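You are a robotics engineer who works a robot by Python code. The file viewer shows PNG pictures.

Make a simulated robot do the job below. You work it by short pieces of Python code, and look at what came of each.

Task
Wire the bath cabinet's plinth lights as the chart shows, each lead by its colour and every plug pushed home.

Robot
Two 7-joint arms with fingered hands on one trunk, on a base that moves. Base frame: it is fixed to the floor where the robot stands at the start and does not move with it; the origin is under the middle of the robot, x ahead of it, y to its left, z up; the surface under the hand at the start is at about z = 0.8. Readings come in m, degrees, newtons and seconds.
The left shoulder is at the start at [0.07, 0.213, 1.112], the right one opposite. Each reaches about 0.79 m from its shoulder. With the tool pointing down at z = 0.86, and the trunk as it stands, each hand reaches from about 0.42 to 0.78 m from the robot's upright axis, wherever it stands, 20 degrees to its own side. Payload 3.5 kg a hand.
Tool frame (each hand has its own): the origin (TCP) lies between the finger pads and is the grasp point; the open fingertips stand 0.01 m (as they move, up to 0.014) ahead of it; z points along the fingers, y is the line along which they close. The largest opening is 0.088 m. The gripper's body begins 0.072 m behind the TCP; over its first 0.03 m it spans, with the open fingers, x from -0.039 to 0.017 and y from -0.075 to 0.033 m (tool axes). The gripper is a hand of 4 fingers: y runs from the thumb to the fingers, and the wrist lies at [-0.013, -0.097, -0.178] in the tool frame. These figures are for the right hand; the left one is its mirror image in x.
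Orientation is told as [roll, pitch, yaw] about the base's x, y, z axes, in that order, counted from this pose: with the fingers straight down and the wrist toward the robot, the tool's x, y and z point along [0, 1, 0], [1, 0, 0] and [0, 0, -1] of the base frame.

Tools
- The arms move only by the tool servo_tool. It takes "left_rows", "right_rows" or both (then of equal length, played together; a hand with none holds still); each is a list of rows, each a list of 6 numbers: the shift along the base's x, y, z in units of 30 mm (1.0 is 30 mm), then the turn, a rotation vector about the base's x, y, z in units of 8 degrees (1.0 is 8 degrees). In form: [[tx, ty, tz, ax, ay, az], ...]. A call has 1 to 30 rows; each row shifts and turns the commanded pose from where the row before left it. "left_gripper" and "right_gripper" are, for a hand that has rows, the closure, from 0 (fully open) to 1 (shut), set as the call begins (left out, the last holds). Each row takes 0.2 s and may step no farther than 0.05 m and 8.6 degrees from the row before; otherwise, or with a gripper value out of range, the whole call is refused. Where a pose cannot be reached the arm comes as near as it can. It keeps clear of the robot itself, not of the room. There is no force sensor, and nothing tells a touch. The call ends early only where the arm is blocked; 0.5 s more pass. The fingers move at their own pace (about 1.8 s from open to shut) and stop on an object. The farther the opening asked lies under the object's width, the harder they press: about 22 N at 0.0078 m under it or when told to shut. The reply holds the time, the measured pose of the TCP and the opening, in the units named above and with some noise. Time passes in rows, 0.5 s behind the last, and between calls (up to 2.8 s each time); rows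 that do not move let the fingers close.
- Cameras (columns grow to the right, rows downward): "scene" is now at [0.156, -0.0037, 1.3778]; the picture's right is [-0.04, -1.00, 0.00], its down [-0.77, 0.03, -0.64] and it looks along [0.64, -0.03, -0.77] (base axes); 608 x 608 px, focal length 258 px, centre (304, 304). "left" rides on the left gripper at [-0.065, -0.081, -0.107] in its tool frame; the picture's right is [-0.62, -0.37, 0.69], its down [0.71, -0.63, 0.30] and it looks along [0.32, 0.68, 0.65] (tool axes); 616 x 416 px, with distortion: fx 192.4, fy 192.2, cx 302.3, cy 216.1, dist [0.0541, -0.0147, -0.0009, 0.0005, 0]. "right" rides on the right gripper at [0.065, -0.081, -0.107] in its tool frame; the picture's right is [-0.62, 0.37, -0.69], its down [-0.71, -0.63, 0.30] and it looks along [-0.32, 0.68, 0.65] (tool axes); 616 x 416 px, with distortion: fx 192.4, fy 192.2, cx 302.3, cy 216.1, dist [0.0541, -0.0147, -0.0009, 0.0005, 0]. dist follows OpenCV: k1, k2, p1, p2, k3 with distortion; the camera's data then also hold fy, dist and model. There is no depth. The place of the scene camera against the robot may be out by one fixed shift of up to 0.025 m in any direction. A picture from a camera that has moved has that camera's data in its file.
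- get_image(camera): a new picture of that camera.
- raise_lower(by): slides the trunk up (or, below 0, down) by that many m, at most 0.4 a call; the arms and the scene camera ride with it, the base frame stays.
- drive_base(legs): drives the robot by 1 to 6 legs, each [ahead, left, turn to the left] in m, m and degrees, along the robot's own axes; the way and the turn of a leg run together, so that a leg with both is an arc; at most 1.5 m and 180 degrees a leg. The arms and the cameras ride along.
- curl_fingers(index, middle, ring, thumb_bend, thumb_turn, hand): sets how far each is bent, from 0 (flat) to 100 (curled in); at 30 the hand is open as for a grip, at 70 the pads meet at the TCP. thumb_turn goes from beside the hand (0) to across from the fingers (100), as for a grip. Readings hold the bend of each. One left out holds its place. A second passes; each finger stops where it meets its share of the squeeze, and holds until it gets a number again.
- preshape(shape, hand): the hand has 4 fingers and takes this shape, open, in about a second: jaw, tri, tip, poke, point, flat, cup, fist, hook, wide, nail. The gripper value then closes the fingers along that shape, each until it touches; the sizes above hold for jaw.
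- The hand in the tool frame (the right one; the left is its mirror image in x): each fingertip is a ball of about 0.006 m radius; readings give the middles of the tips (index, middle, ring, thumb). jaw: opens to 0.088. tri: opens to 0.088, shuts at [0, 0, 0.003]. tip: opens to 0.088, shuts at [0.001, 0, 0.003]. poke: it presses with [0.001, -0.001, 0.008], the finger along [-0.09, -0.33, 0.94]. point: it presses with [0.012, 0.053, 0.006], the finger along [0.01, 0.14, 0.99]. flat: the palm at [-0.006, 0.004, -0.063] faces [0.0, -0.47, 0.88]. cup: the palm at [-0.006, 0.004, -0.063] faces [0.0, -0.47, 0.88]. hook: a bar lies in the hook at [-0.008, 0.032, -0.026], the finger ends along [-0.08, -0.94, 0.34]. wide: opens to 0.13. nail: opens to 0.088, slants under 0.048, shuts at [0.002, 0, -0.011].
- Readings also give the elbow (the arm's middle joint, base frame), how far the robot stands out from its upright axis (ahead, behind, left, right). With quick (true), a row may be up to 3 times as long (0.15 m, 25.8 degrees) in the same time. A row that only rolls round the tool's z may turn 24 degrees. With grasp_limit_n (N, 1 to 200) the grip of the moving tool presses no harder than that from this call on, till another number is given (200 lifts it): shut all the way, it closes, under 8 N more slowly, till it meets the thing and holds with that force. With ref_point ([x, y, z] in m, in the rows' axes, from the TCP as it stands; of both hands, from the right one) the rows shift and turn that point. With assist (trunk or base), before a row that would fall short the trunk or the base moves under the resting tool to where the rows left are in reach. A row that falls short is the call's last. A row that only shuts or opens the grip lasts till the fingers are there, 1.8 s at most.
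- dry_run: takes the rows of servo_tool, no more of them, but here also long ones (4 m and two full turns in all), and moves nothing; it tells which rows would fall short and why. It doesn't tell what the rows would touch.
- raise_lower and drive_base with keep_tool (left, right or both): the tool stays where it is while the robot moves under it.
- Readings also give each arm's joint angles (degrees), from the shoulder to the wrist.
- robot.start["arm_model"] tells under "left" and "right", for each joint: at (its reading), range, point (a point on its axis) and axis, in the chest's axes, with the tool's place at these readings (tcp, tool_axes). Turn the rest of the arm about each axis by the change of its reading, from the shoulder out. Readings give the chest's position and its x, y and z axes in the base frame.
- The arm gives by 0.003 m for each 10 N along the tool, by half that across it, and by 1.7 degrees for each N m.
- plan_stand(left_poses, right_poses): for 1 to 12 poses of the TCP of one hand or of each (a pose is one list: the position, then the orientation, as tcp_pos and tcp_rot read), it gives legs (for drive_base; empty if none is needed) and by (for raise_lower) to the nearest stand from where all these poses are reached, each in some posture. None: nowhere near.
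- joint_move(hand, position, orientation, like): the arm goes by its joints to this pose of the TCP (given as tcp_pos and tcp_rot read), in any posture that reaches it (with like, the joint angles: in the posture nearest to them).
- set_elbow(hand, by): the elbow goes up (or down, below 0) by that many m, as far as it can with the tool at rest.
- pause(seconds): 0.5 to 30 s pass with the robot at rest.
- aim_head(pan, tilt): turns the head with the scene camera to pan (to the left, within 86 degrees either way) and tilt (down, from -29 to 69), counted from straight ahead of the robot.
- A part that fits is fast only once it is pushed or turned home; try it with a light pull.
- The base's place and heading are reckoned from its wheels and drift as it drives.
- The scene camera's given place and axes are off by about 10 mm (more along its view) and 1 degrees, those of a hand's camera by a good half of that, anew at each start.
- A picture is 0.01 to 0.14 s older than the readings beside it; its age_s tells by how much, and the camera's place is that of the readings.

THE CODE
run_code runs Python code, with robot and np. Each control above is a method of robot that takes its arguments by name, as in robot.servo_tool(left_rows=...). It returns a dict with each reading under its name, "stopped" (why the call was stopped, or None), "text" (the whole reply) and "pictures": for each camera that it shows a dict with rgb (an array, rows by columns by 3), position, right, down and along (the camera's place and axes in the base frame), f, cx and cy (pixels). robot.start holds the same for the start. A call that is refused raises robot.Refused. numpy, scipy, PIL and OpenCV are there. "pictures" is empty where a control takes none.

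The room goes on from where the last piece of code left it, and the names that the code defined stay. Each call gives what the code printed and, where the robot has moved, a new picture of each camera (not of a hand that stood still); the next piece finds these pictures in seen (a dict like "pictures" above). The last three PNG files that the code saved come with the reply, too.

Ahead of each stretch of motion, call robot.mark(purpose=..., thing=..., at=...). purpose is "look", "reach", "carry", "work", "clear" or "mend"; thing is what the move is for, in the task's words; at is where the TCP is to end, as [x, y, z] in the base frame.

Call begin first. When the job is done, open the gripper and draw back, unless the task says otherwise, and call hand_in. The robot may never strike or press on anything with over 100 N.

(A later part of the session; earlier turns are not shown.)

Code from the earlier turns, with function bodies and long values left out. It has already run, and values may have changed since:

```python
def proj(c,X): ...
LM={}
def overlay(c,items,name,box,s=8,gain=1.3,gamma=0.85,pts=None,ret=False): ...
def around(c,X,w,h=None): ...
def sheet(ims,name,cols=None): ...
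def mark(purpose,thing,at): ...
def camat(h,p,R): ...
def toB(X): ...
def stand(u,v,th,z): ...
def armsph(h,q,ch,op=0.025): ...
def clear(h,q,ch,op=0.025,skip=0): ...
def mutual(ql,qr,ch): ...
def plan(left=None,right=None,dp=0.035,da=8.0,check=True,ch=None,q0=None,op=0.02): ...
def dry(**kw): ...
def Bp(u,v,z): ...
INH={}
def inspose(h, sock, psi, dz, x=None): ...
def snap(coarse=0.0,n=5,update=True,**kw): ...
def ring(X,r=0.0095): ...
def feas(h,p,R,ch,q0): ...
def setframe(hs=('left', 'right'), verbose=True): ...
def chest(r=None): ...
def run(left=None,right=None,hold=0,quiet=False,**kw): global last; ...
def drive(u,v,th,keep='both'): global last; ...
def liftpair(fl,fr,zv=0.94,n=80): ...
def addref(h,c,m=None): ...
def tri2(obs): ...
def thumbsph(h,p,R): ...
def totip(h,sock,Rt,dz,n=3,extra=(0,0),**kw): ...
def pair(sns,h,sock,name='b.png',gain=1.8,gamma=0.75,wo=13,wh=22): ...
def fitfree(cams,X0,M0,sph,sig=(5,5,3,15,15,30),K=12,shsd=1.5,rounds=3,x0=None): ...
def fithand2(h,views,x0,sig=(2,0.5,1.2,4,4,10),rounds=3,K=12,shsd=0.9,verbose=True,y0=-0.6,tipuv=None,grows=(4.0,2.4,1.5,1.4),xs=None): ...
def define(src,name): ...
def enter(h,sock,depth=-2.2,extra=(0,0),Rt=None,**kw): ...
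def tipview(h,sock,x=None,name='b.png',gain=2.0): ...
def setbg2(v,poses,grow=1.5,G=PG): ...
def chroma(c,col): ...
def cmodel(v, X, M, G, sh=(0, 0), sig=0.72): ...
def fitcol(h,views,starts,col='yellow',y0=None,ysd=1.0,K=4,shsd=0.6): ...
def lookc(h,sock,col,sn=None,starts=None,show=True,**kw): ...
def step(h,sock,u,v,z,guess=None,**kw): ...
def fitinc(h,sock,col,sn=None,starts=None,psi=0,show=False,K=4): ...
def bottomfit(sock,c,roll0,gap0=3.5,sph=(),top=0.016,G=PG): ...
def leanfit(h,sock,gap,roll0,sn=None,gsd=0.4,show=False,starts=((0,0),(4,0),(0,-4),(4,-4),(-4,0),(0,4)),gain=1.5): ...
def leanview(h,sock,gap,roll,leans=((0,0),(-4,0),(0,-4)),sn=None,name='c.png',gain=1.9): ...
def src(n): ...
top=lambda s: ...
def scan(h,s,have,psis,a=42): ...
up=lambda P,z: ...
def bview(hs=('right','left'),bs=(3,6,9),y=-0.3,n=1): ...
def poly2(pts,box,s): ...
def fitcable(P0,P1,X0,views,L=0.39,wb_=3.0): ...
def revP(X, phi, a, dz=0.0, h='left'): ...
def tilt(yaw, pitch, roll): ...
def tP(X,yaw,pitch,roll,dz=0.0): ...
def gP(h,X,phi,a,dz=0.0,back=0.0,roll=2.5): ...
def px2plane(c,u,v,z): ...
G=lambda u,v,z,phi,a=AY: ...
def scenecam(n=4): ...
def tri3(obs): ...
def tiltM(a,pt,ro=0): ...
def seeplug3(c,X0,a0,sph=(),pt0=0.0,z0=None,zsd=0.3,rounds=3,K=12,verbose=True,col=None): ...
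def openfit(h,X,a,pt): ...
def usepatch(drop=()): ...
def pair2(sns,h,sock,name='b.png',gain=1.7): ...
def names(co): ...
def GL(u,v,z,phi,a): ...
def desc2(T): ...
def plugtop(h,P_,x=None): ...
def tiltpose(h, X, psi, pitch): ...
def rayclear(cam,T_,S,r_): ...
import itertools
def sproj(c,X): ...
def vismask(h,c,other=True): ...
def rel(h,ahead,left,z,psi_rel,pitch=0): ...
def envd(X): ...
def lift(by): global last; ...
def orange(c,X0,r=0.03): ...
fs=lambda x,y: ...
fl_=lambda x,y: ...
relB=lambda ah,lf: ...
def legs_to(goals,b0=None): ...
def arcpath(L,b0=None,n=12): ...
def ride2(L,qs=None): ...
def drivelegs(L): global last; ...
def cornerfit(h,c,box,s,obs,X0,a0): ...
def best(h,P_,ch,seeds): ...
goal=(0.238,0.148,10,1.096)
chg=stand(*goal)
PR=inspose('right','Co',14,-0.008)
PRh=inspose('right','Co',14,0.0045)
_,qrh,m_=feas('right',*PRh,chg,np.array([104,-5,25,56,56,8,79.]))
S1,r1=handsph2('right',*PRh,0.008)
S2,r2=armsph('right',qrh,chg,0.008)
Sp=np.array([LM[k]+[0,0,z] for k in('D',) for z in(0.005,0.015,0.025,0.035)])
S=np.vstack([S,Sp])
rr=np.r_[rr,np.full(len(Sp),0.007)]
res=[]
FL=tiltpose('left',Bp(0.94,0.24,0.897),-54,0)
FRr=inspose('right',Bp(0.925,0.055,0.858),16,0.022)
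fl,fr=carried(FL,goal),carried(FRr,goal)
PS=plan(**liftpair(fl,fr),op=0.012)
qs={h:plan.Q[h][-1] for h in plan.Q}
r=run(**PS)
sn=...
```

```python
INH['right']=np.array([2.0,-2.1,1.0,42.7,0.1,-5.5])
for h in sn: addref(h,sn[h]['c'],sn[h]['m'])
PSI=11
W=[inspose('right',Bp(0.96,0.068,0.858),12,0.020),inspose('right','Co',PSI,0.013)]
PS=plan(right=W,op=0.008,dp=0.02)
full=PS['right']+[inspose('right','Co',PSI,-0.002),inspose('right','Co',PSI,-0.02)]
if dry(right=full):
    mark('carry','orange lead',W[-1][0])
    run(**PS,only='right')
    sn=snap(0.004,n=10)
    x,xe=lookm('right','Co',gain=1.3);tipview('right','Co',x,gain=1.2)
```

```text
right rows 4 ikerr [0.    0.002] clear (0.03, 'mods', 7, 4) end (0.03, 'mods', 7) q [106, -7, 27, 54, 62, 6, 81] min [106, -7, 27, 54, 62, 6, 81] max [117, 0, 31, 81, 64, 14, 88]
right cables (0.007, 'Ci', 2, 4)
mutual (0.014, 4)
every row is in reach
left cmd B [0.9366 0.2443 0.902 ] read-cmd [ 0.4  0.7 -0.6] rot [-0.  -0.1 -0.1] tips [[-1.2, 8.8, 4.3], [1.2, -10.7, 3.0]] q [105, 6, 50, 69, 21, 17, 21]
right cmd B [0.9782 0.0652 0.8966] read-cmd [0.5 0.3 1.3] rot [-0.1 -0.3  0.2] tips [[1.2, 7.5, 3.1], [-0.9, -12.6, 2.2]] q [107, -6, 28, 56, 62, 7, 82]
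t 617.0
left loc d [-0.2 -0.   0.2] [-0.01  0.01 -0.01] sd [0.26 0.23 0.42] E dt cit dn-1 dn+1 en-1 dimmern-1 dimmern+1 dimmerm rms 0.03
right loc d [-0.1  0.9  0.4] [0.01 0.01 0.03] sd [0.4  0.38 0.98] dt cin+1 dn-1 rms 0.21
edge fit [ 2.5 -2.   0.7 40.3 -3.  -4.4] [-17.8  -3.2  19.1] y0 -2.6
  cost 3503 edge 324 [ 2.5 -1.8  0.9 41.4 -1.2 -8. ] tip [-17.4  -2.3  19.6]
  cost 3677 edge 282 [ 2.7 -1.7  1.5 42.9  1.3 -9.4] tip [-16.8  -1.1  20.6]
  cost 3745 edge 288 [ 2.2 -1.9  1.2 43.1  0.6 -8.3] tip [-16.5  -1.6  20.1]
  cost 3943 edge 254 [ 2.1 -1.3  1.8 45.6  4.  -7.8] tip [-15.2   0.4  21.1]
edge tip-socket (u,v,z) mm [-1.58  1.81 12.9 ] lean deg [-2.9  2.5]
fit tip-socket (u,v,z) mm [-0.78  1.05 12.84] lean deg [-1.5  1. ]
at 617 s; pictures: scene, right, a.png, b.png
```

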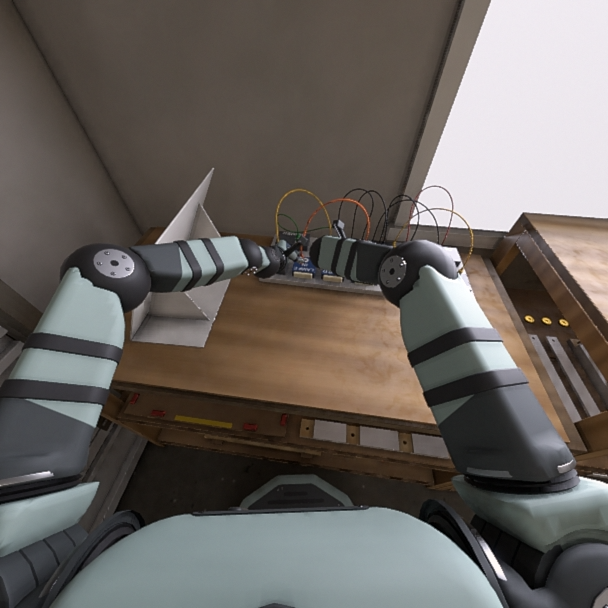

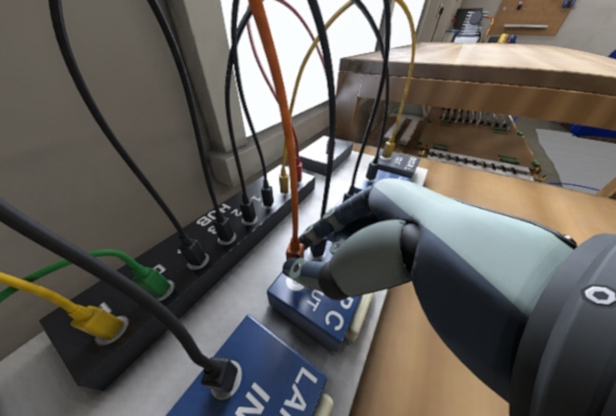

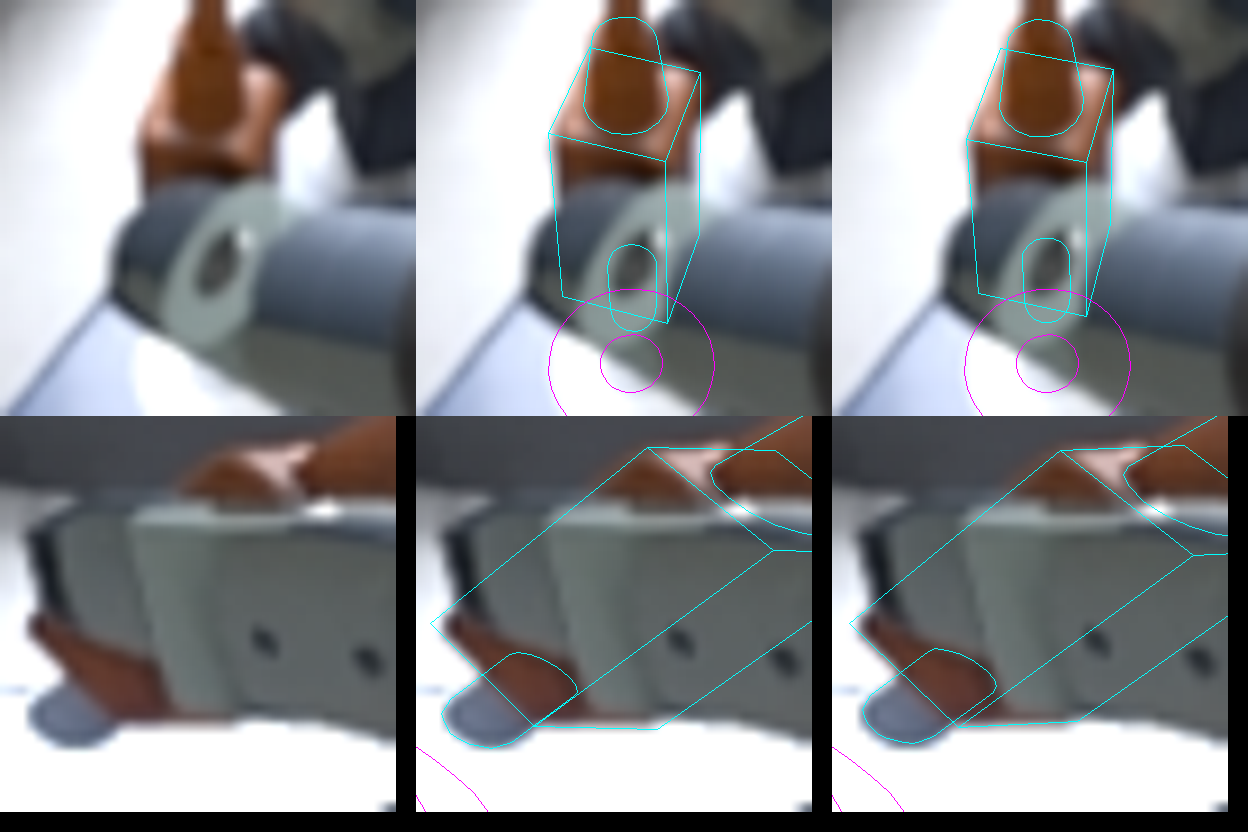

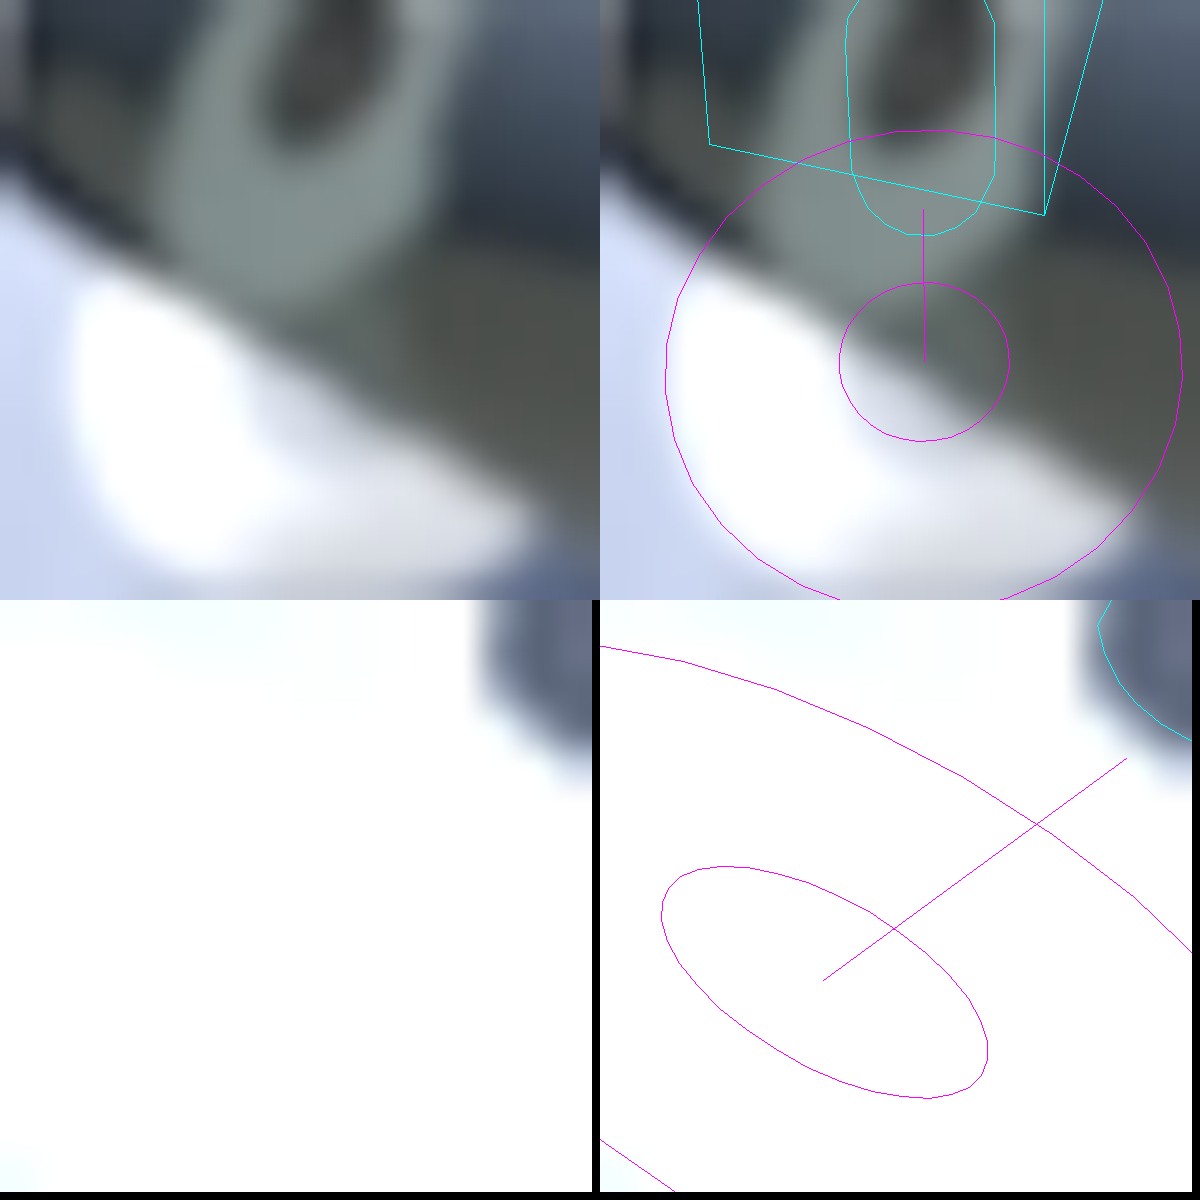

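```python
INH['right']=np.array([2.4,-1.8,1.0,41.8,-0.7,-8.])
addref('right',sn['right']['c'],sn['right']['m'])
Rt=inspose('right','Co',PSI,0)[1]
mark('work','orange plug into LAMP C OUT',inspose('right','Co',PSI,-0.0095)[0])
totip('right','Co',Rt,0.0045,extra=(0.1,0.1),only='right')
sn=snap(0.003,n=10)
x,xe=lookm('right','Co',gain=1.0);tipview('right','Co',x,gain=1.0)
```

```text
left cmd B [0.9364 0.2442 0.9022] read-cmd [ 0.6  0.7 -0.9] rot [-0.  -0.1 -0.1] tips [[-1.9, 9.1, 2.2], [1.8, -10.0, 3.4]] q [105, 6, 50, 69, 21, 17, 21]
right cmd B [0.9782 0.0656 0.8884] read-cmd [-1.1 -0.   0.4] rot [-0.1 -0.   0.3] tips [[1.2, 7.5, 3.1], [-0.9, -12.6, 2.2]] q [106, -6, 27, 56, 63, 8, 83]
t 618.3
left loc d [-0.1 -0.1 -0.1] [ 0.   -0.01 -0.01] sd [0.34 0.3  0.55] E dt dn+1 en-1 dimmern+1 dimmerm rms 0.01
right loc d [-1.4  0.2  0.2] [-0.01 -0.05  0.18] sd [0.32 0.28 0.64] dt cin+1 dn-1 hubn+1 rms 0.19
edge fit [ 3.6 -1.5  0.9 41.2 -1.7 -5.9] [-18.3  -2.3  20.2] y0 -2.6
  cost 3250 edge 298 [ 2.7 -1.7  1.1 42.5 -0.4 -9.2] tip [-17.1  -1.9  20.2]
  cost 3313 edge 310 [ 3.4 -1.5  1.  41.9 -1.1 -8.2] tip [-17.8  -2.   20.4]
  cost 3424 edge 274 [ 3.1 -1.1  1.7 44.6  2.1 -8.5] tip [-16.3  -0.2  21.5]
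  cost 3456 edge 294 [ 3.2 -1.6  1.4 42.4 -0.3 -9.9] tip [-17.3  -1.7  20.7]
edge tip-socket (u,v,z) mm [-1.62  0.4   3.51] lean deg [-0.7  0.9]
fit tip-socket (u,v,z) mm [-0.76  0.14  4.4 ] lean deg [ 0.8 -0.2]
at 618 s; pictures: scene, right, a.png, b.png
```

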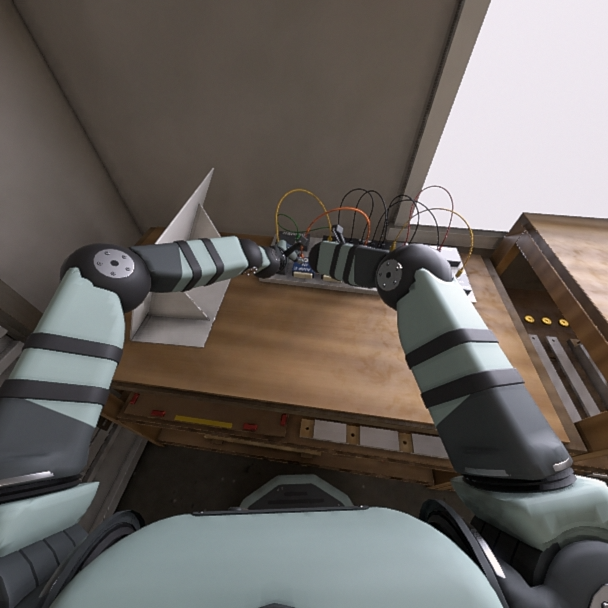

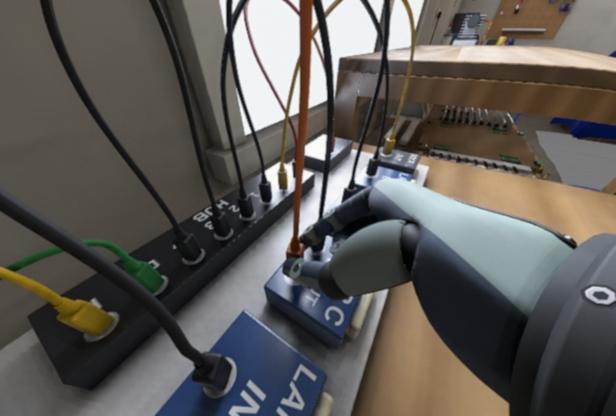

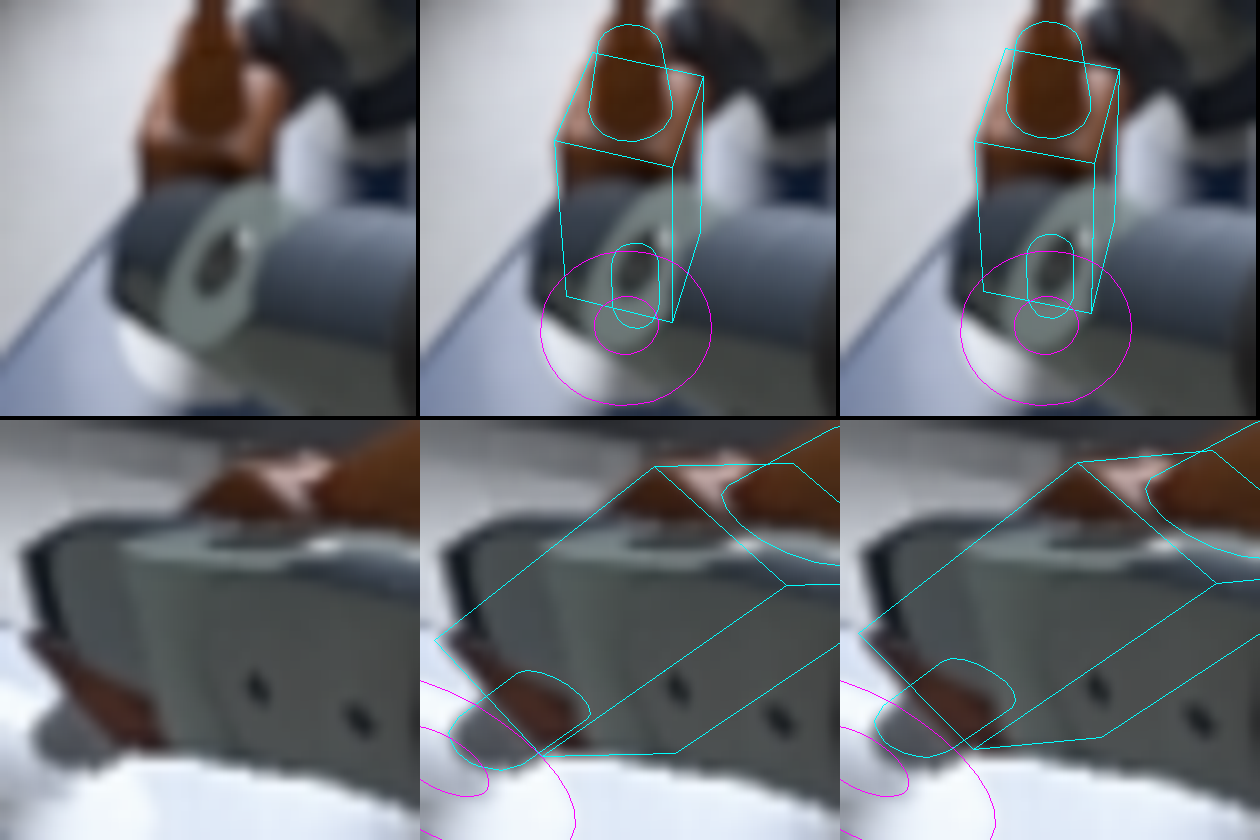

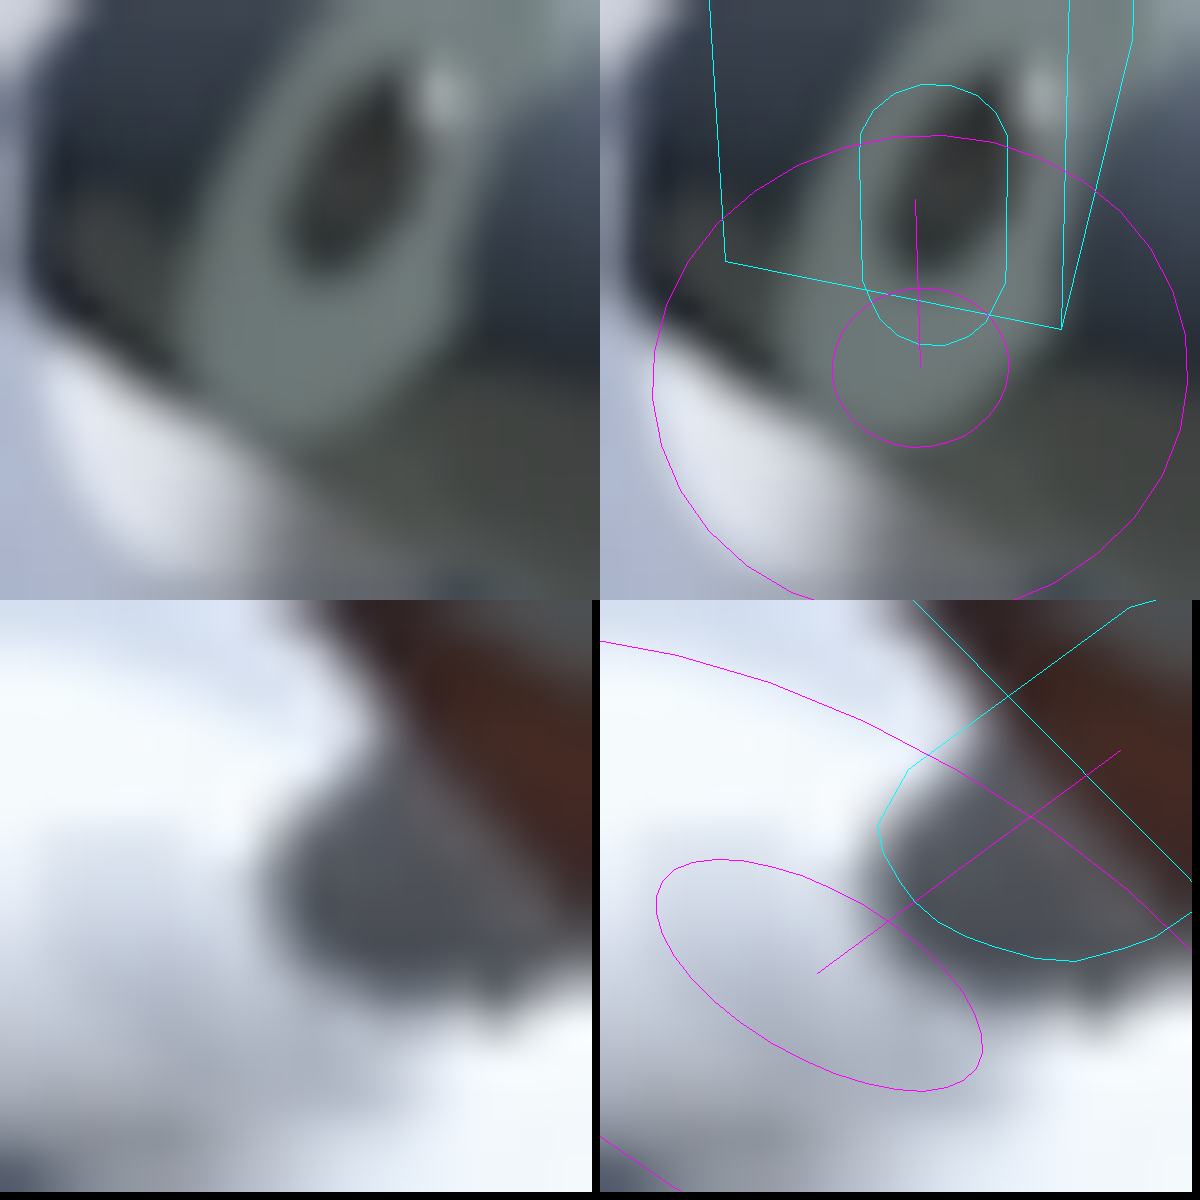

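```python
INH['right']=np.array([3.1,-1.6,1.0,41.8,-1.0,-8.])
addref('right',sn['right']['c'],sn['right']['m'])
sn0=sn
sn1=enter('right','Co',-3.2,extra=(-0.25,0.1),only='right')
pair2([sn0,sn1],'right','Co',gain=1.0)
```

```text
t 619.4
from tip [-1.2  0.2  4. ] cmd tcp [-3.1 -2.1 23.4] true [-2.2 -2.4 24.3] lag [ 0.9 -0.3  0.9] tip if rigid [ 0.7 -0.2 -2.3] marks ['dt', 'cin+1', 'dn-1'] [[0.4, 6.9, 2.4], [-0.3, -13.5, 1.6]] t 619.4
at 620 s; pictures: scene, right, b.png
```

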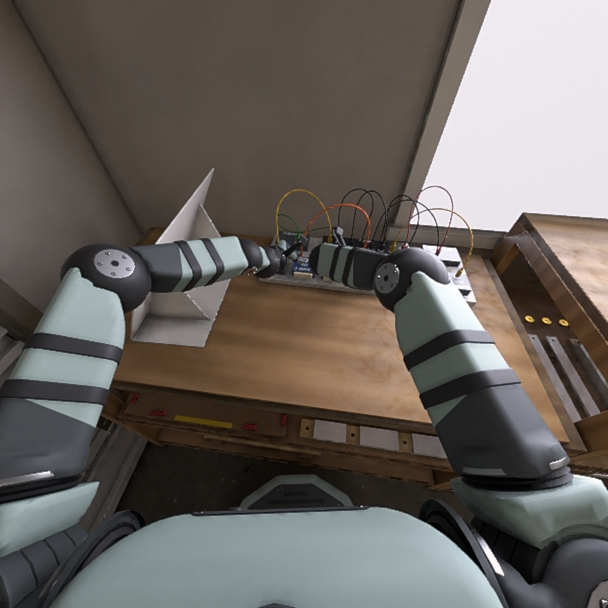

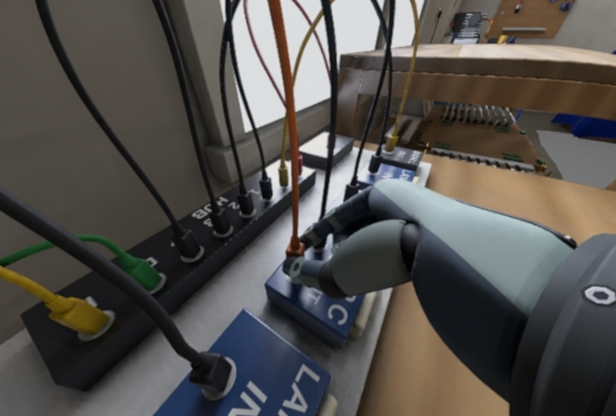

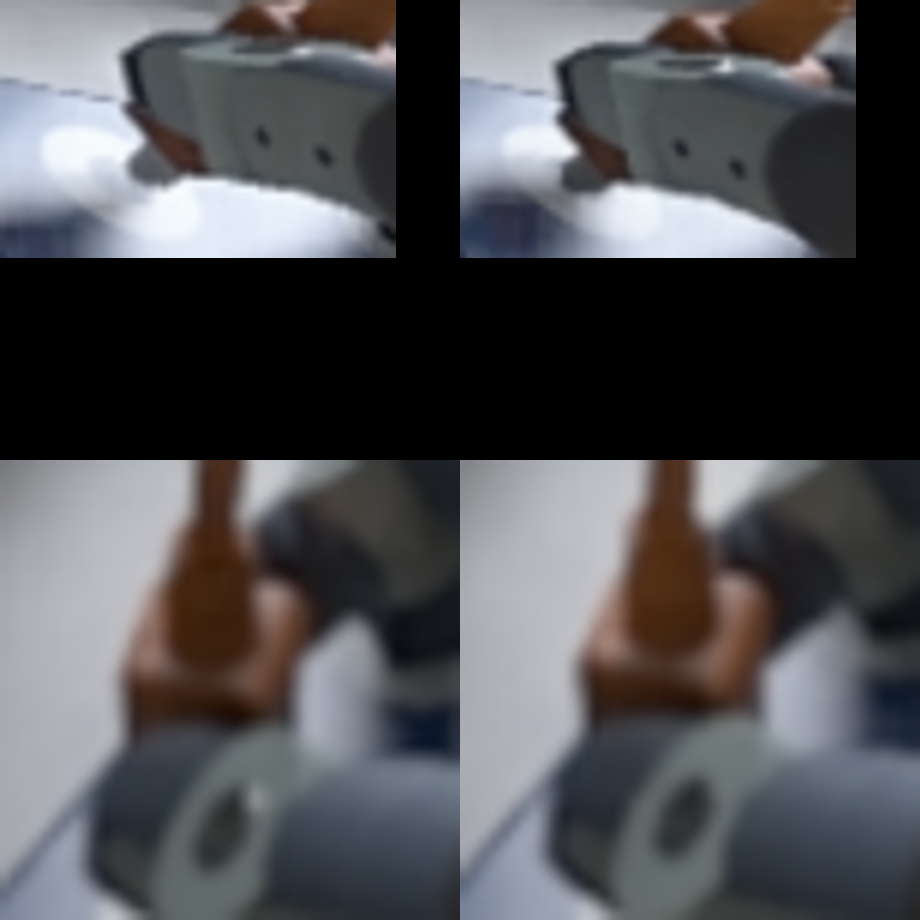

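```python
ims=[]
for s_ in(sn0,sn1):
    c=s_['left']['c'];ims.append(overlay(c,[proj(c,ring(LM['Co'],0.003)),proj(c,ring(LM['Co'],0.0088)),proj(c,np.array([LM['Co'],LM['Co']+[0,0,0.012]]))],'',around(c,LM['Co']+[0,0,0.005],22,17),18,gain=1.0,gamma=1.6,ret=True))
sheet(ims,'c.png')
x1,xe=lookm('right','Co',gain=1.0)
```

```text
edge fit [ 2.6 -1.3  0.9 39.9 -3.2 -0.1] [-17.8  -2.7  19.1] y0 -3.3
  cost 3747 edge 314 [ 2.2 -1.5  1.3 41.4 -2.1 -6.1] tip [-17.   -2.4  19.6]
  cost 4035 edge 270 [ 2.2 -1.8  1.5 43.1  0.2 -8. ] tip [-16.3  -1.7  20.3]
  cost 4043 edge 268 [ 2.  -1.7  1.6 43.4  0.8 -8.5] tip [-16.   -1.4  20.3]
  cost 4198 edge 258 [ 2.1 -1.6  1.8 44.   0.5 -7.6] tip [-15.7  -1.4  20.7]
edge tip-socket (u,v,z) mm [-0.27  0.3  -1.75] lean deg [-2.3  1.9]
fit tip-socket (u,v,z) mm [ 0.71  0.23 -1.42] lean deg [-0.6  1.1]
at 620 s; pictures: c.png, a.png
```

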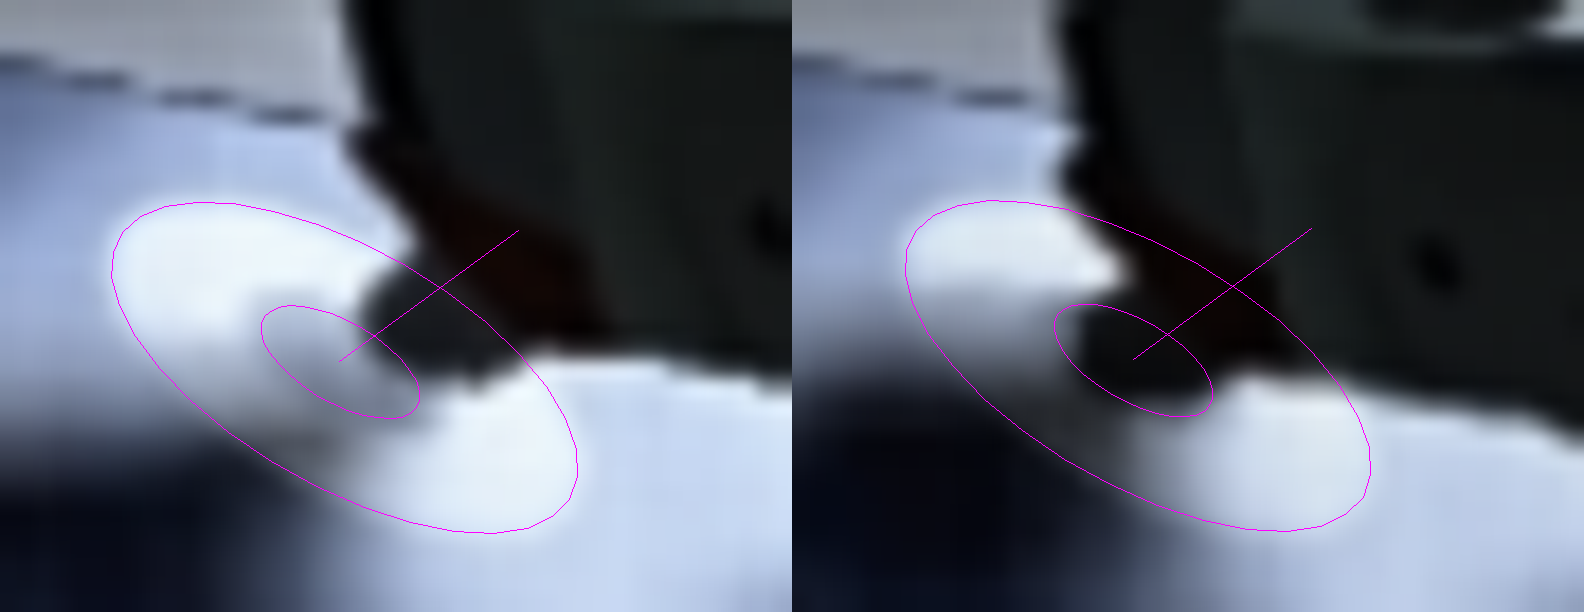

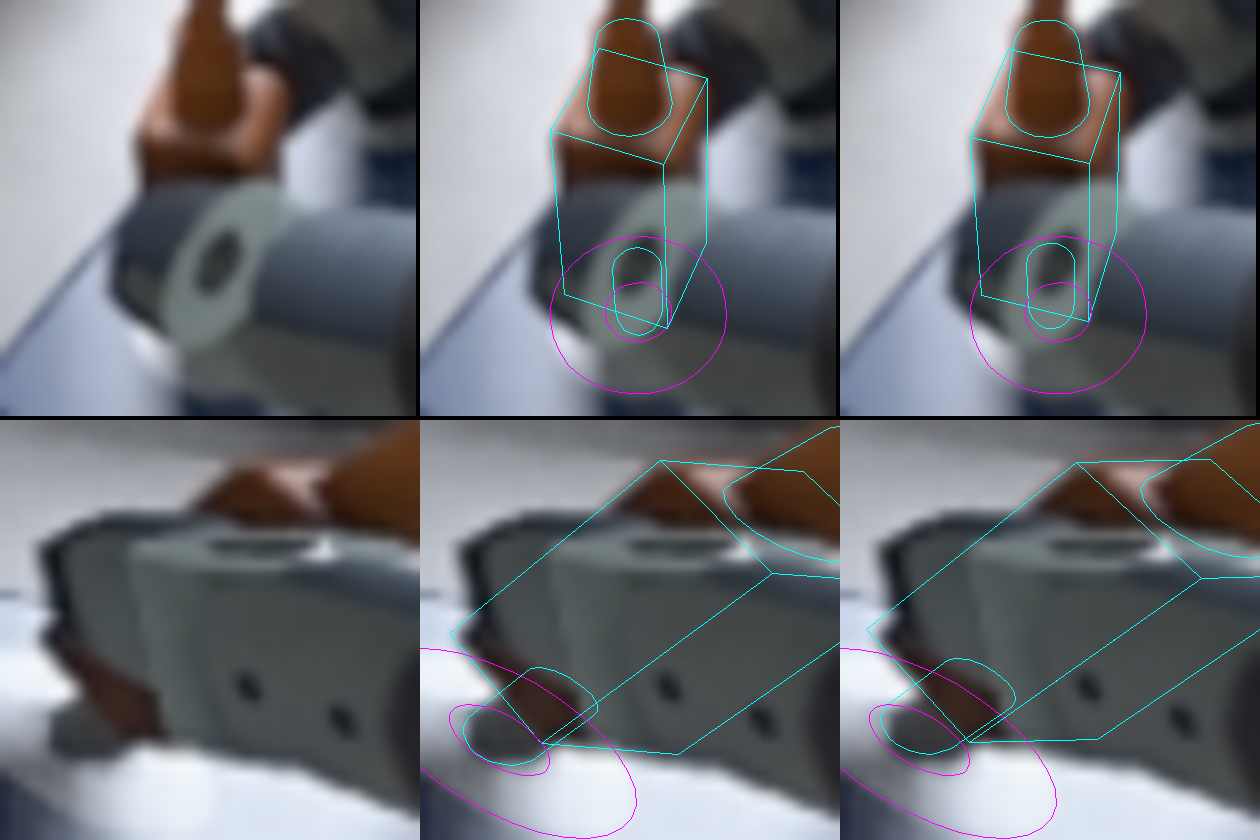

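```python
sn2=step('right','Co',-0.7,1.1,-3.8,only='right',right_gripper=1,grasp_limit_n=16)
pair2([sn1,sn2],'right','Co',gain=1.0)
leanview('right','Co',6.5,103,leans=((0,0),(4,0),(0,-4)),gain=1.1)
```

```text
t 620.6
cmd tcp [-3.8 -1.  19.6] true [-1.9 -1.7 22.8] lag [ 1.9 -0.7  3.2] 2 marks [[1.5, 6.1, 3.2], [-0.2, -11.3, 2.0]] t 620.6
at 621 s; pictures: scene, b.png, c.png
```

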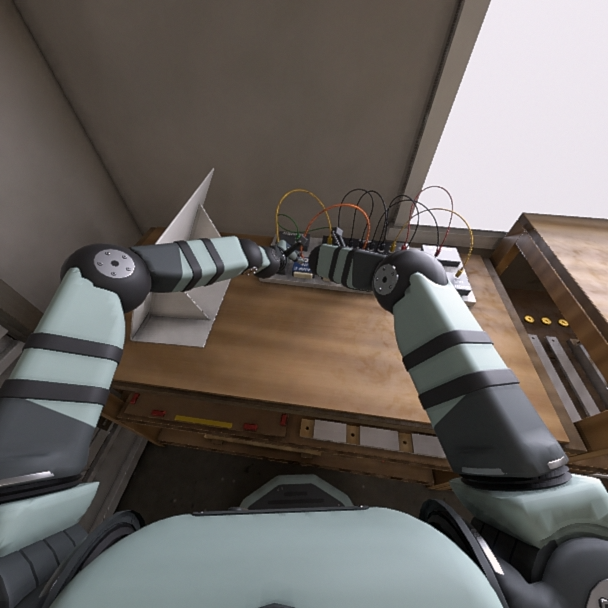

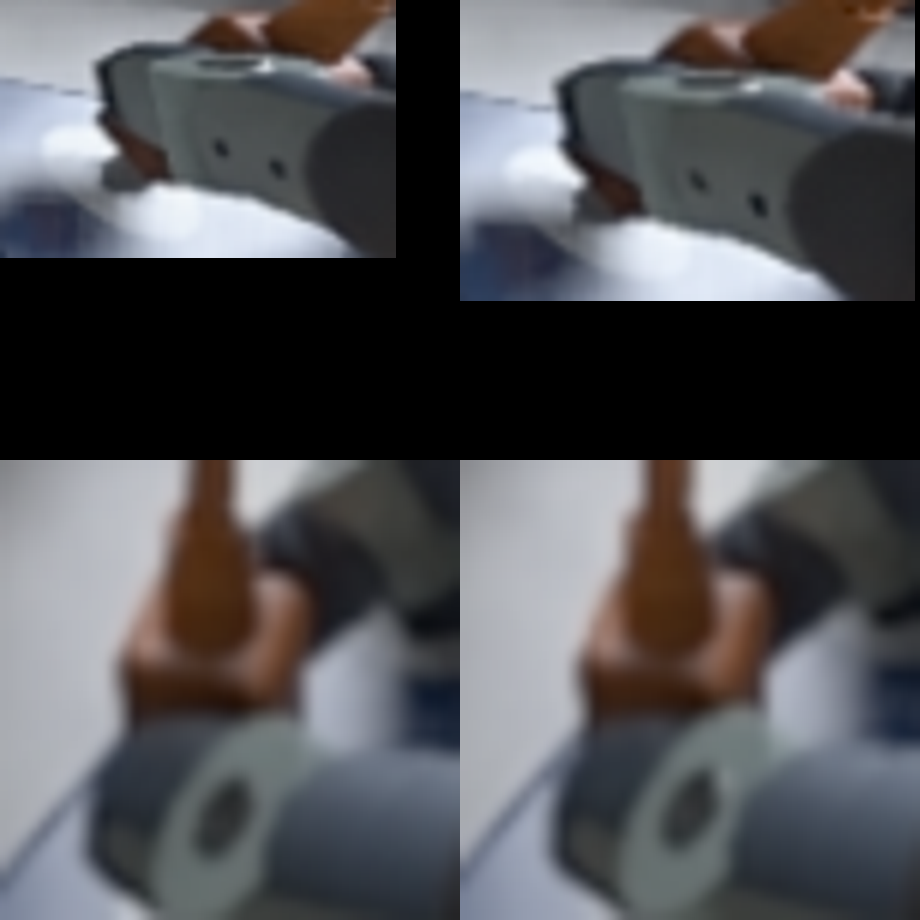

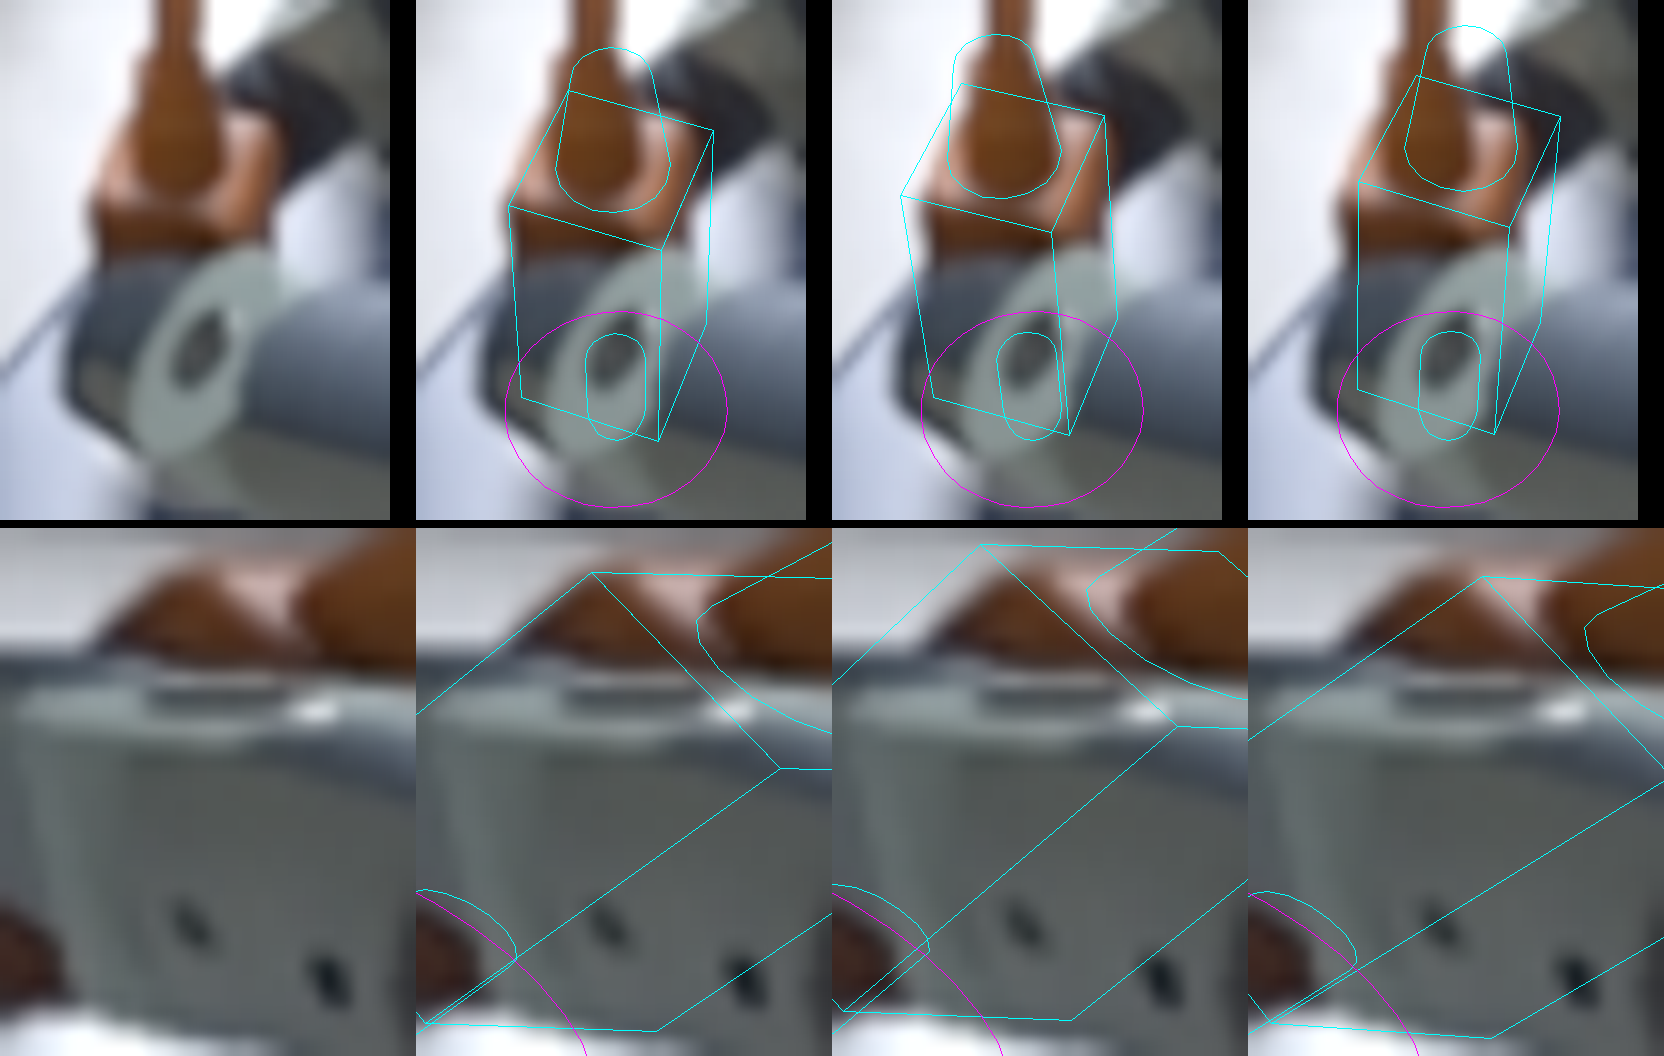

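```python
sn3=stroke('right','Co',-2.0,1.0,-12.8,guess=-7)
pair2([sn2,sn3],'right','Co',gain=1.0)
leanview('right','Co',1.0,103,leans=((0,0),(3,0),(0,-3)),gain=1.1)
```

```text
t 621.6
cmd tcp [-5.8 -0.   6.8] true [-3.4 -1.4 15.9] lag [ 2.4 -1.4  9.1] 2 marks [[1.5, 5.7, 3.1], [-0.3, -10.7, 1.5]] t 621.6
at 622 s; pictures: scene, right, b.png, c.png
```

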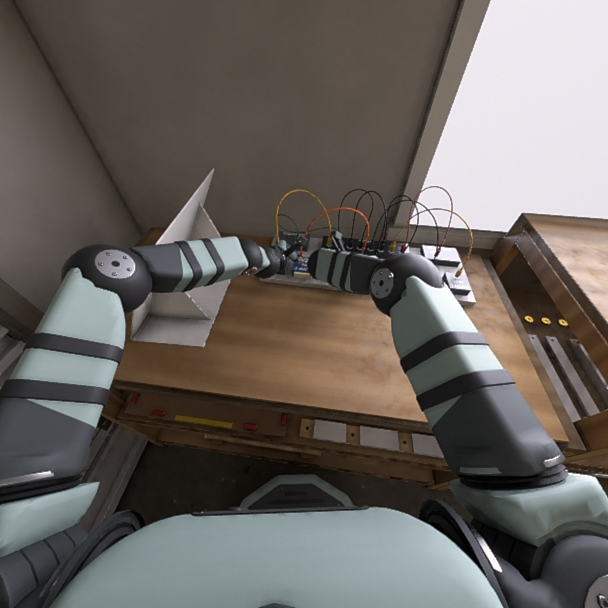

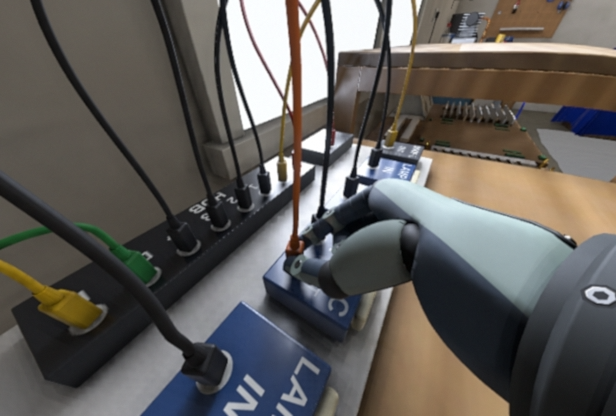

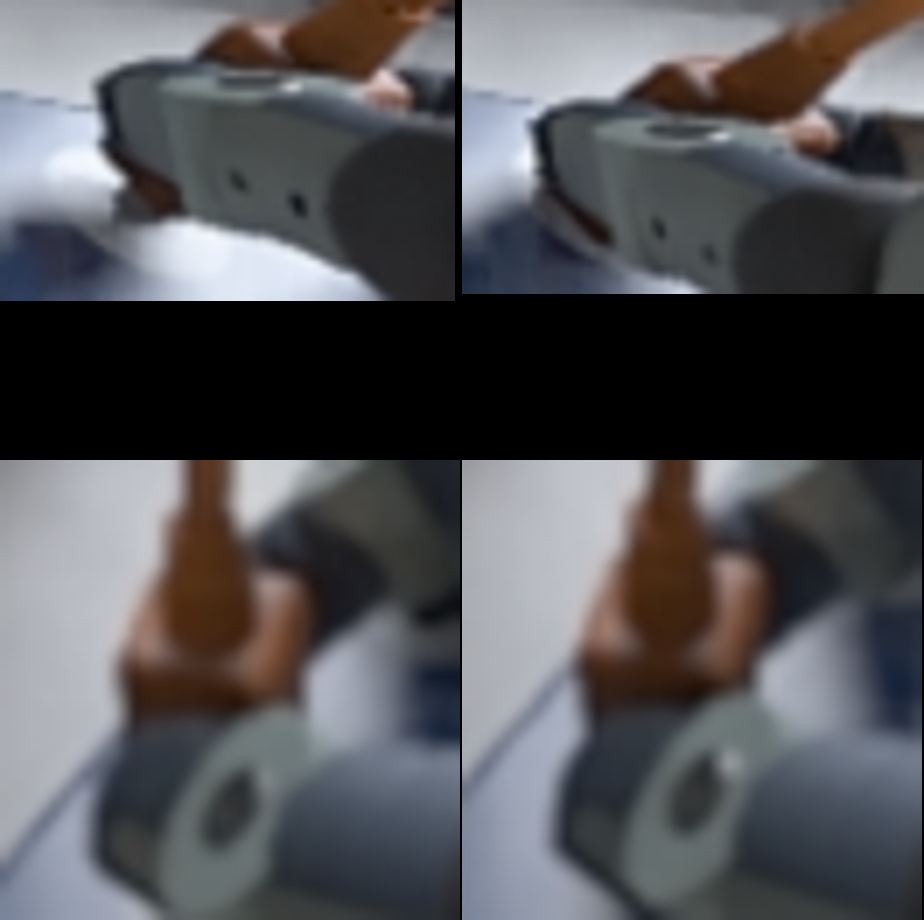

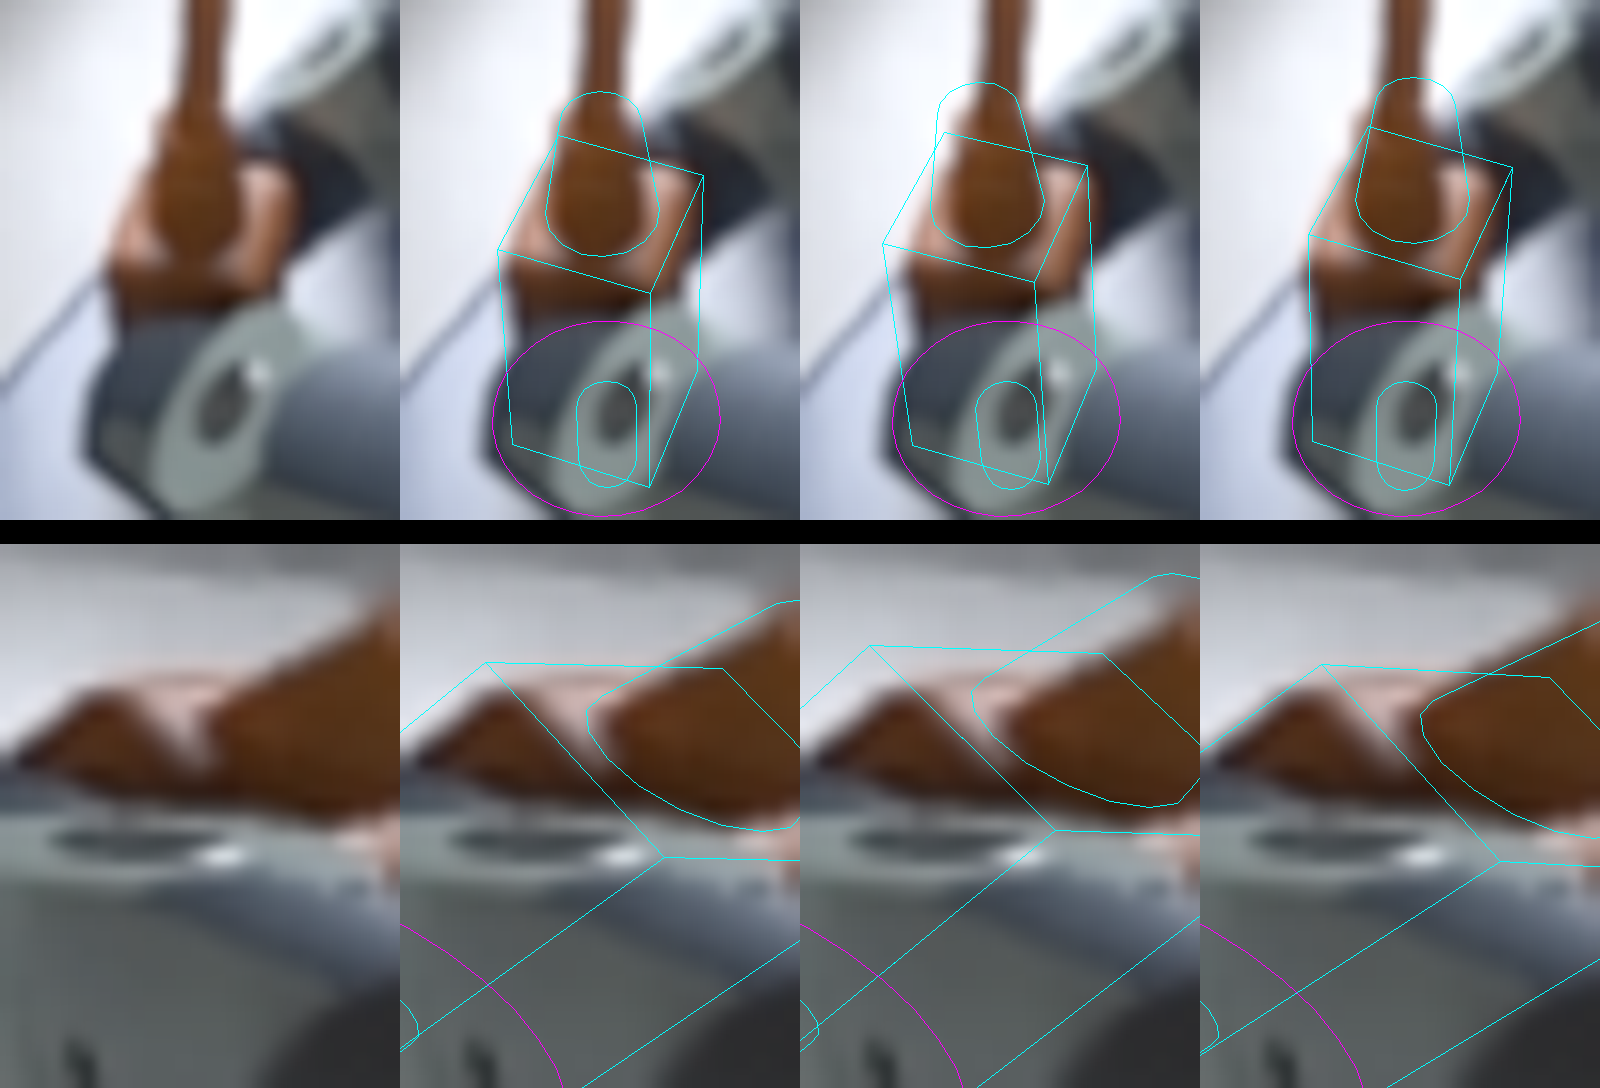

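```python
sn4=step('right','Co',2.3,-1.3,12.8,guess=1.2,only='right')
pair2([sn3,sn4],'right','Co',gain=1.0)
leanview('right','Co',1.0,103,leans=((0,0),),gain=1.1)
overlay(sn4['left']['c'],[],'a.png',(250,0,616,416),3,gain=1.3)
```

```text
t 622.6
cmd tcp [-3.5 -1.3 19.6] true [-2.4 -1.8 17.2] lag [ 1.1 -0.5 -2.4] 2 marks [[0.6, 6.2, 3.3], [-1.1, -11.1, 2.5]] t 622.6
at 623 s; pictures: scene, b.png, c.png, a.png
```

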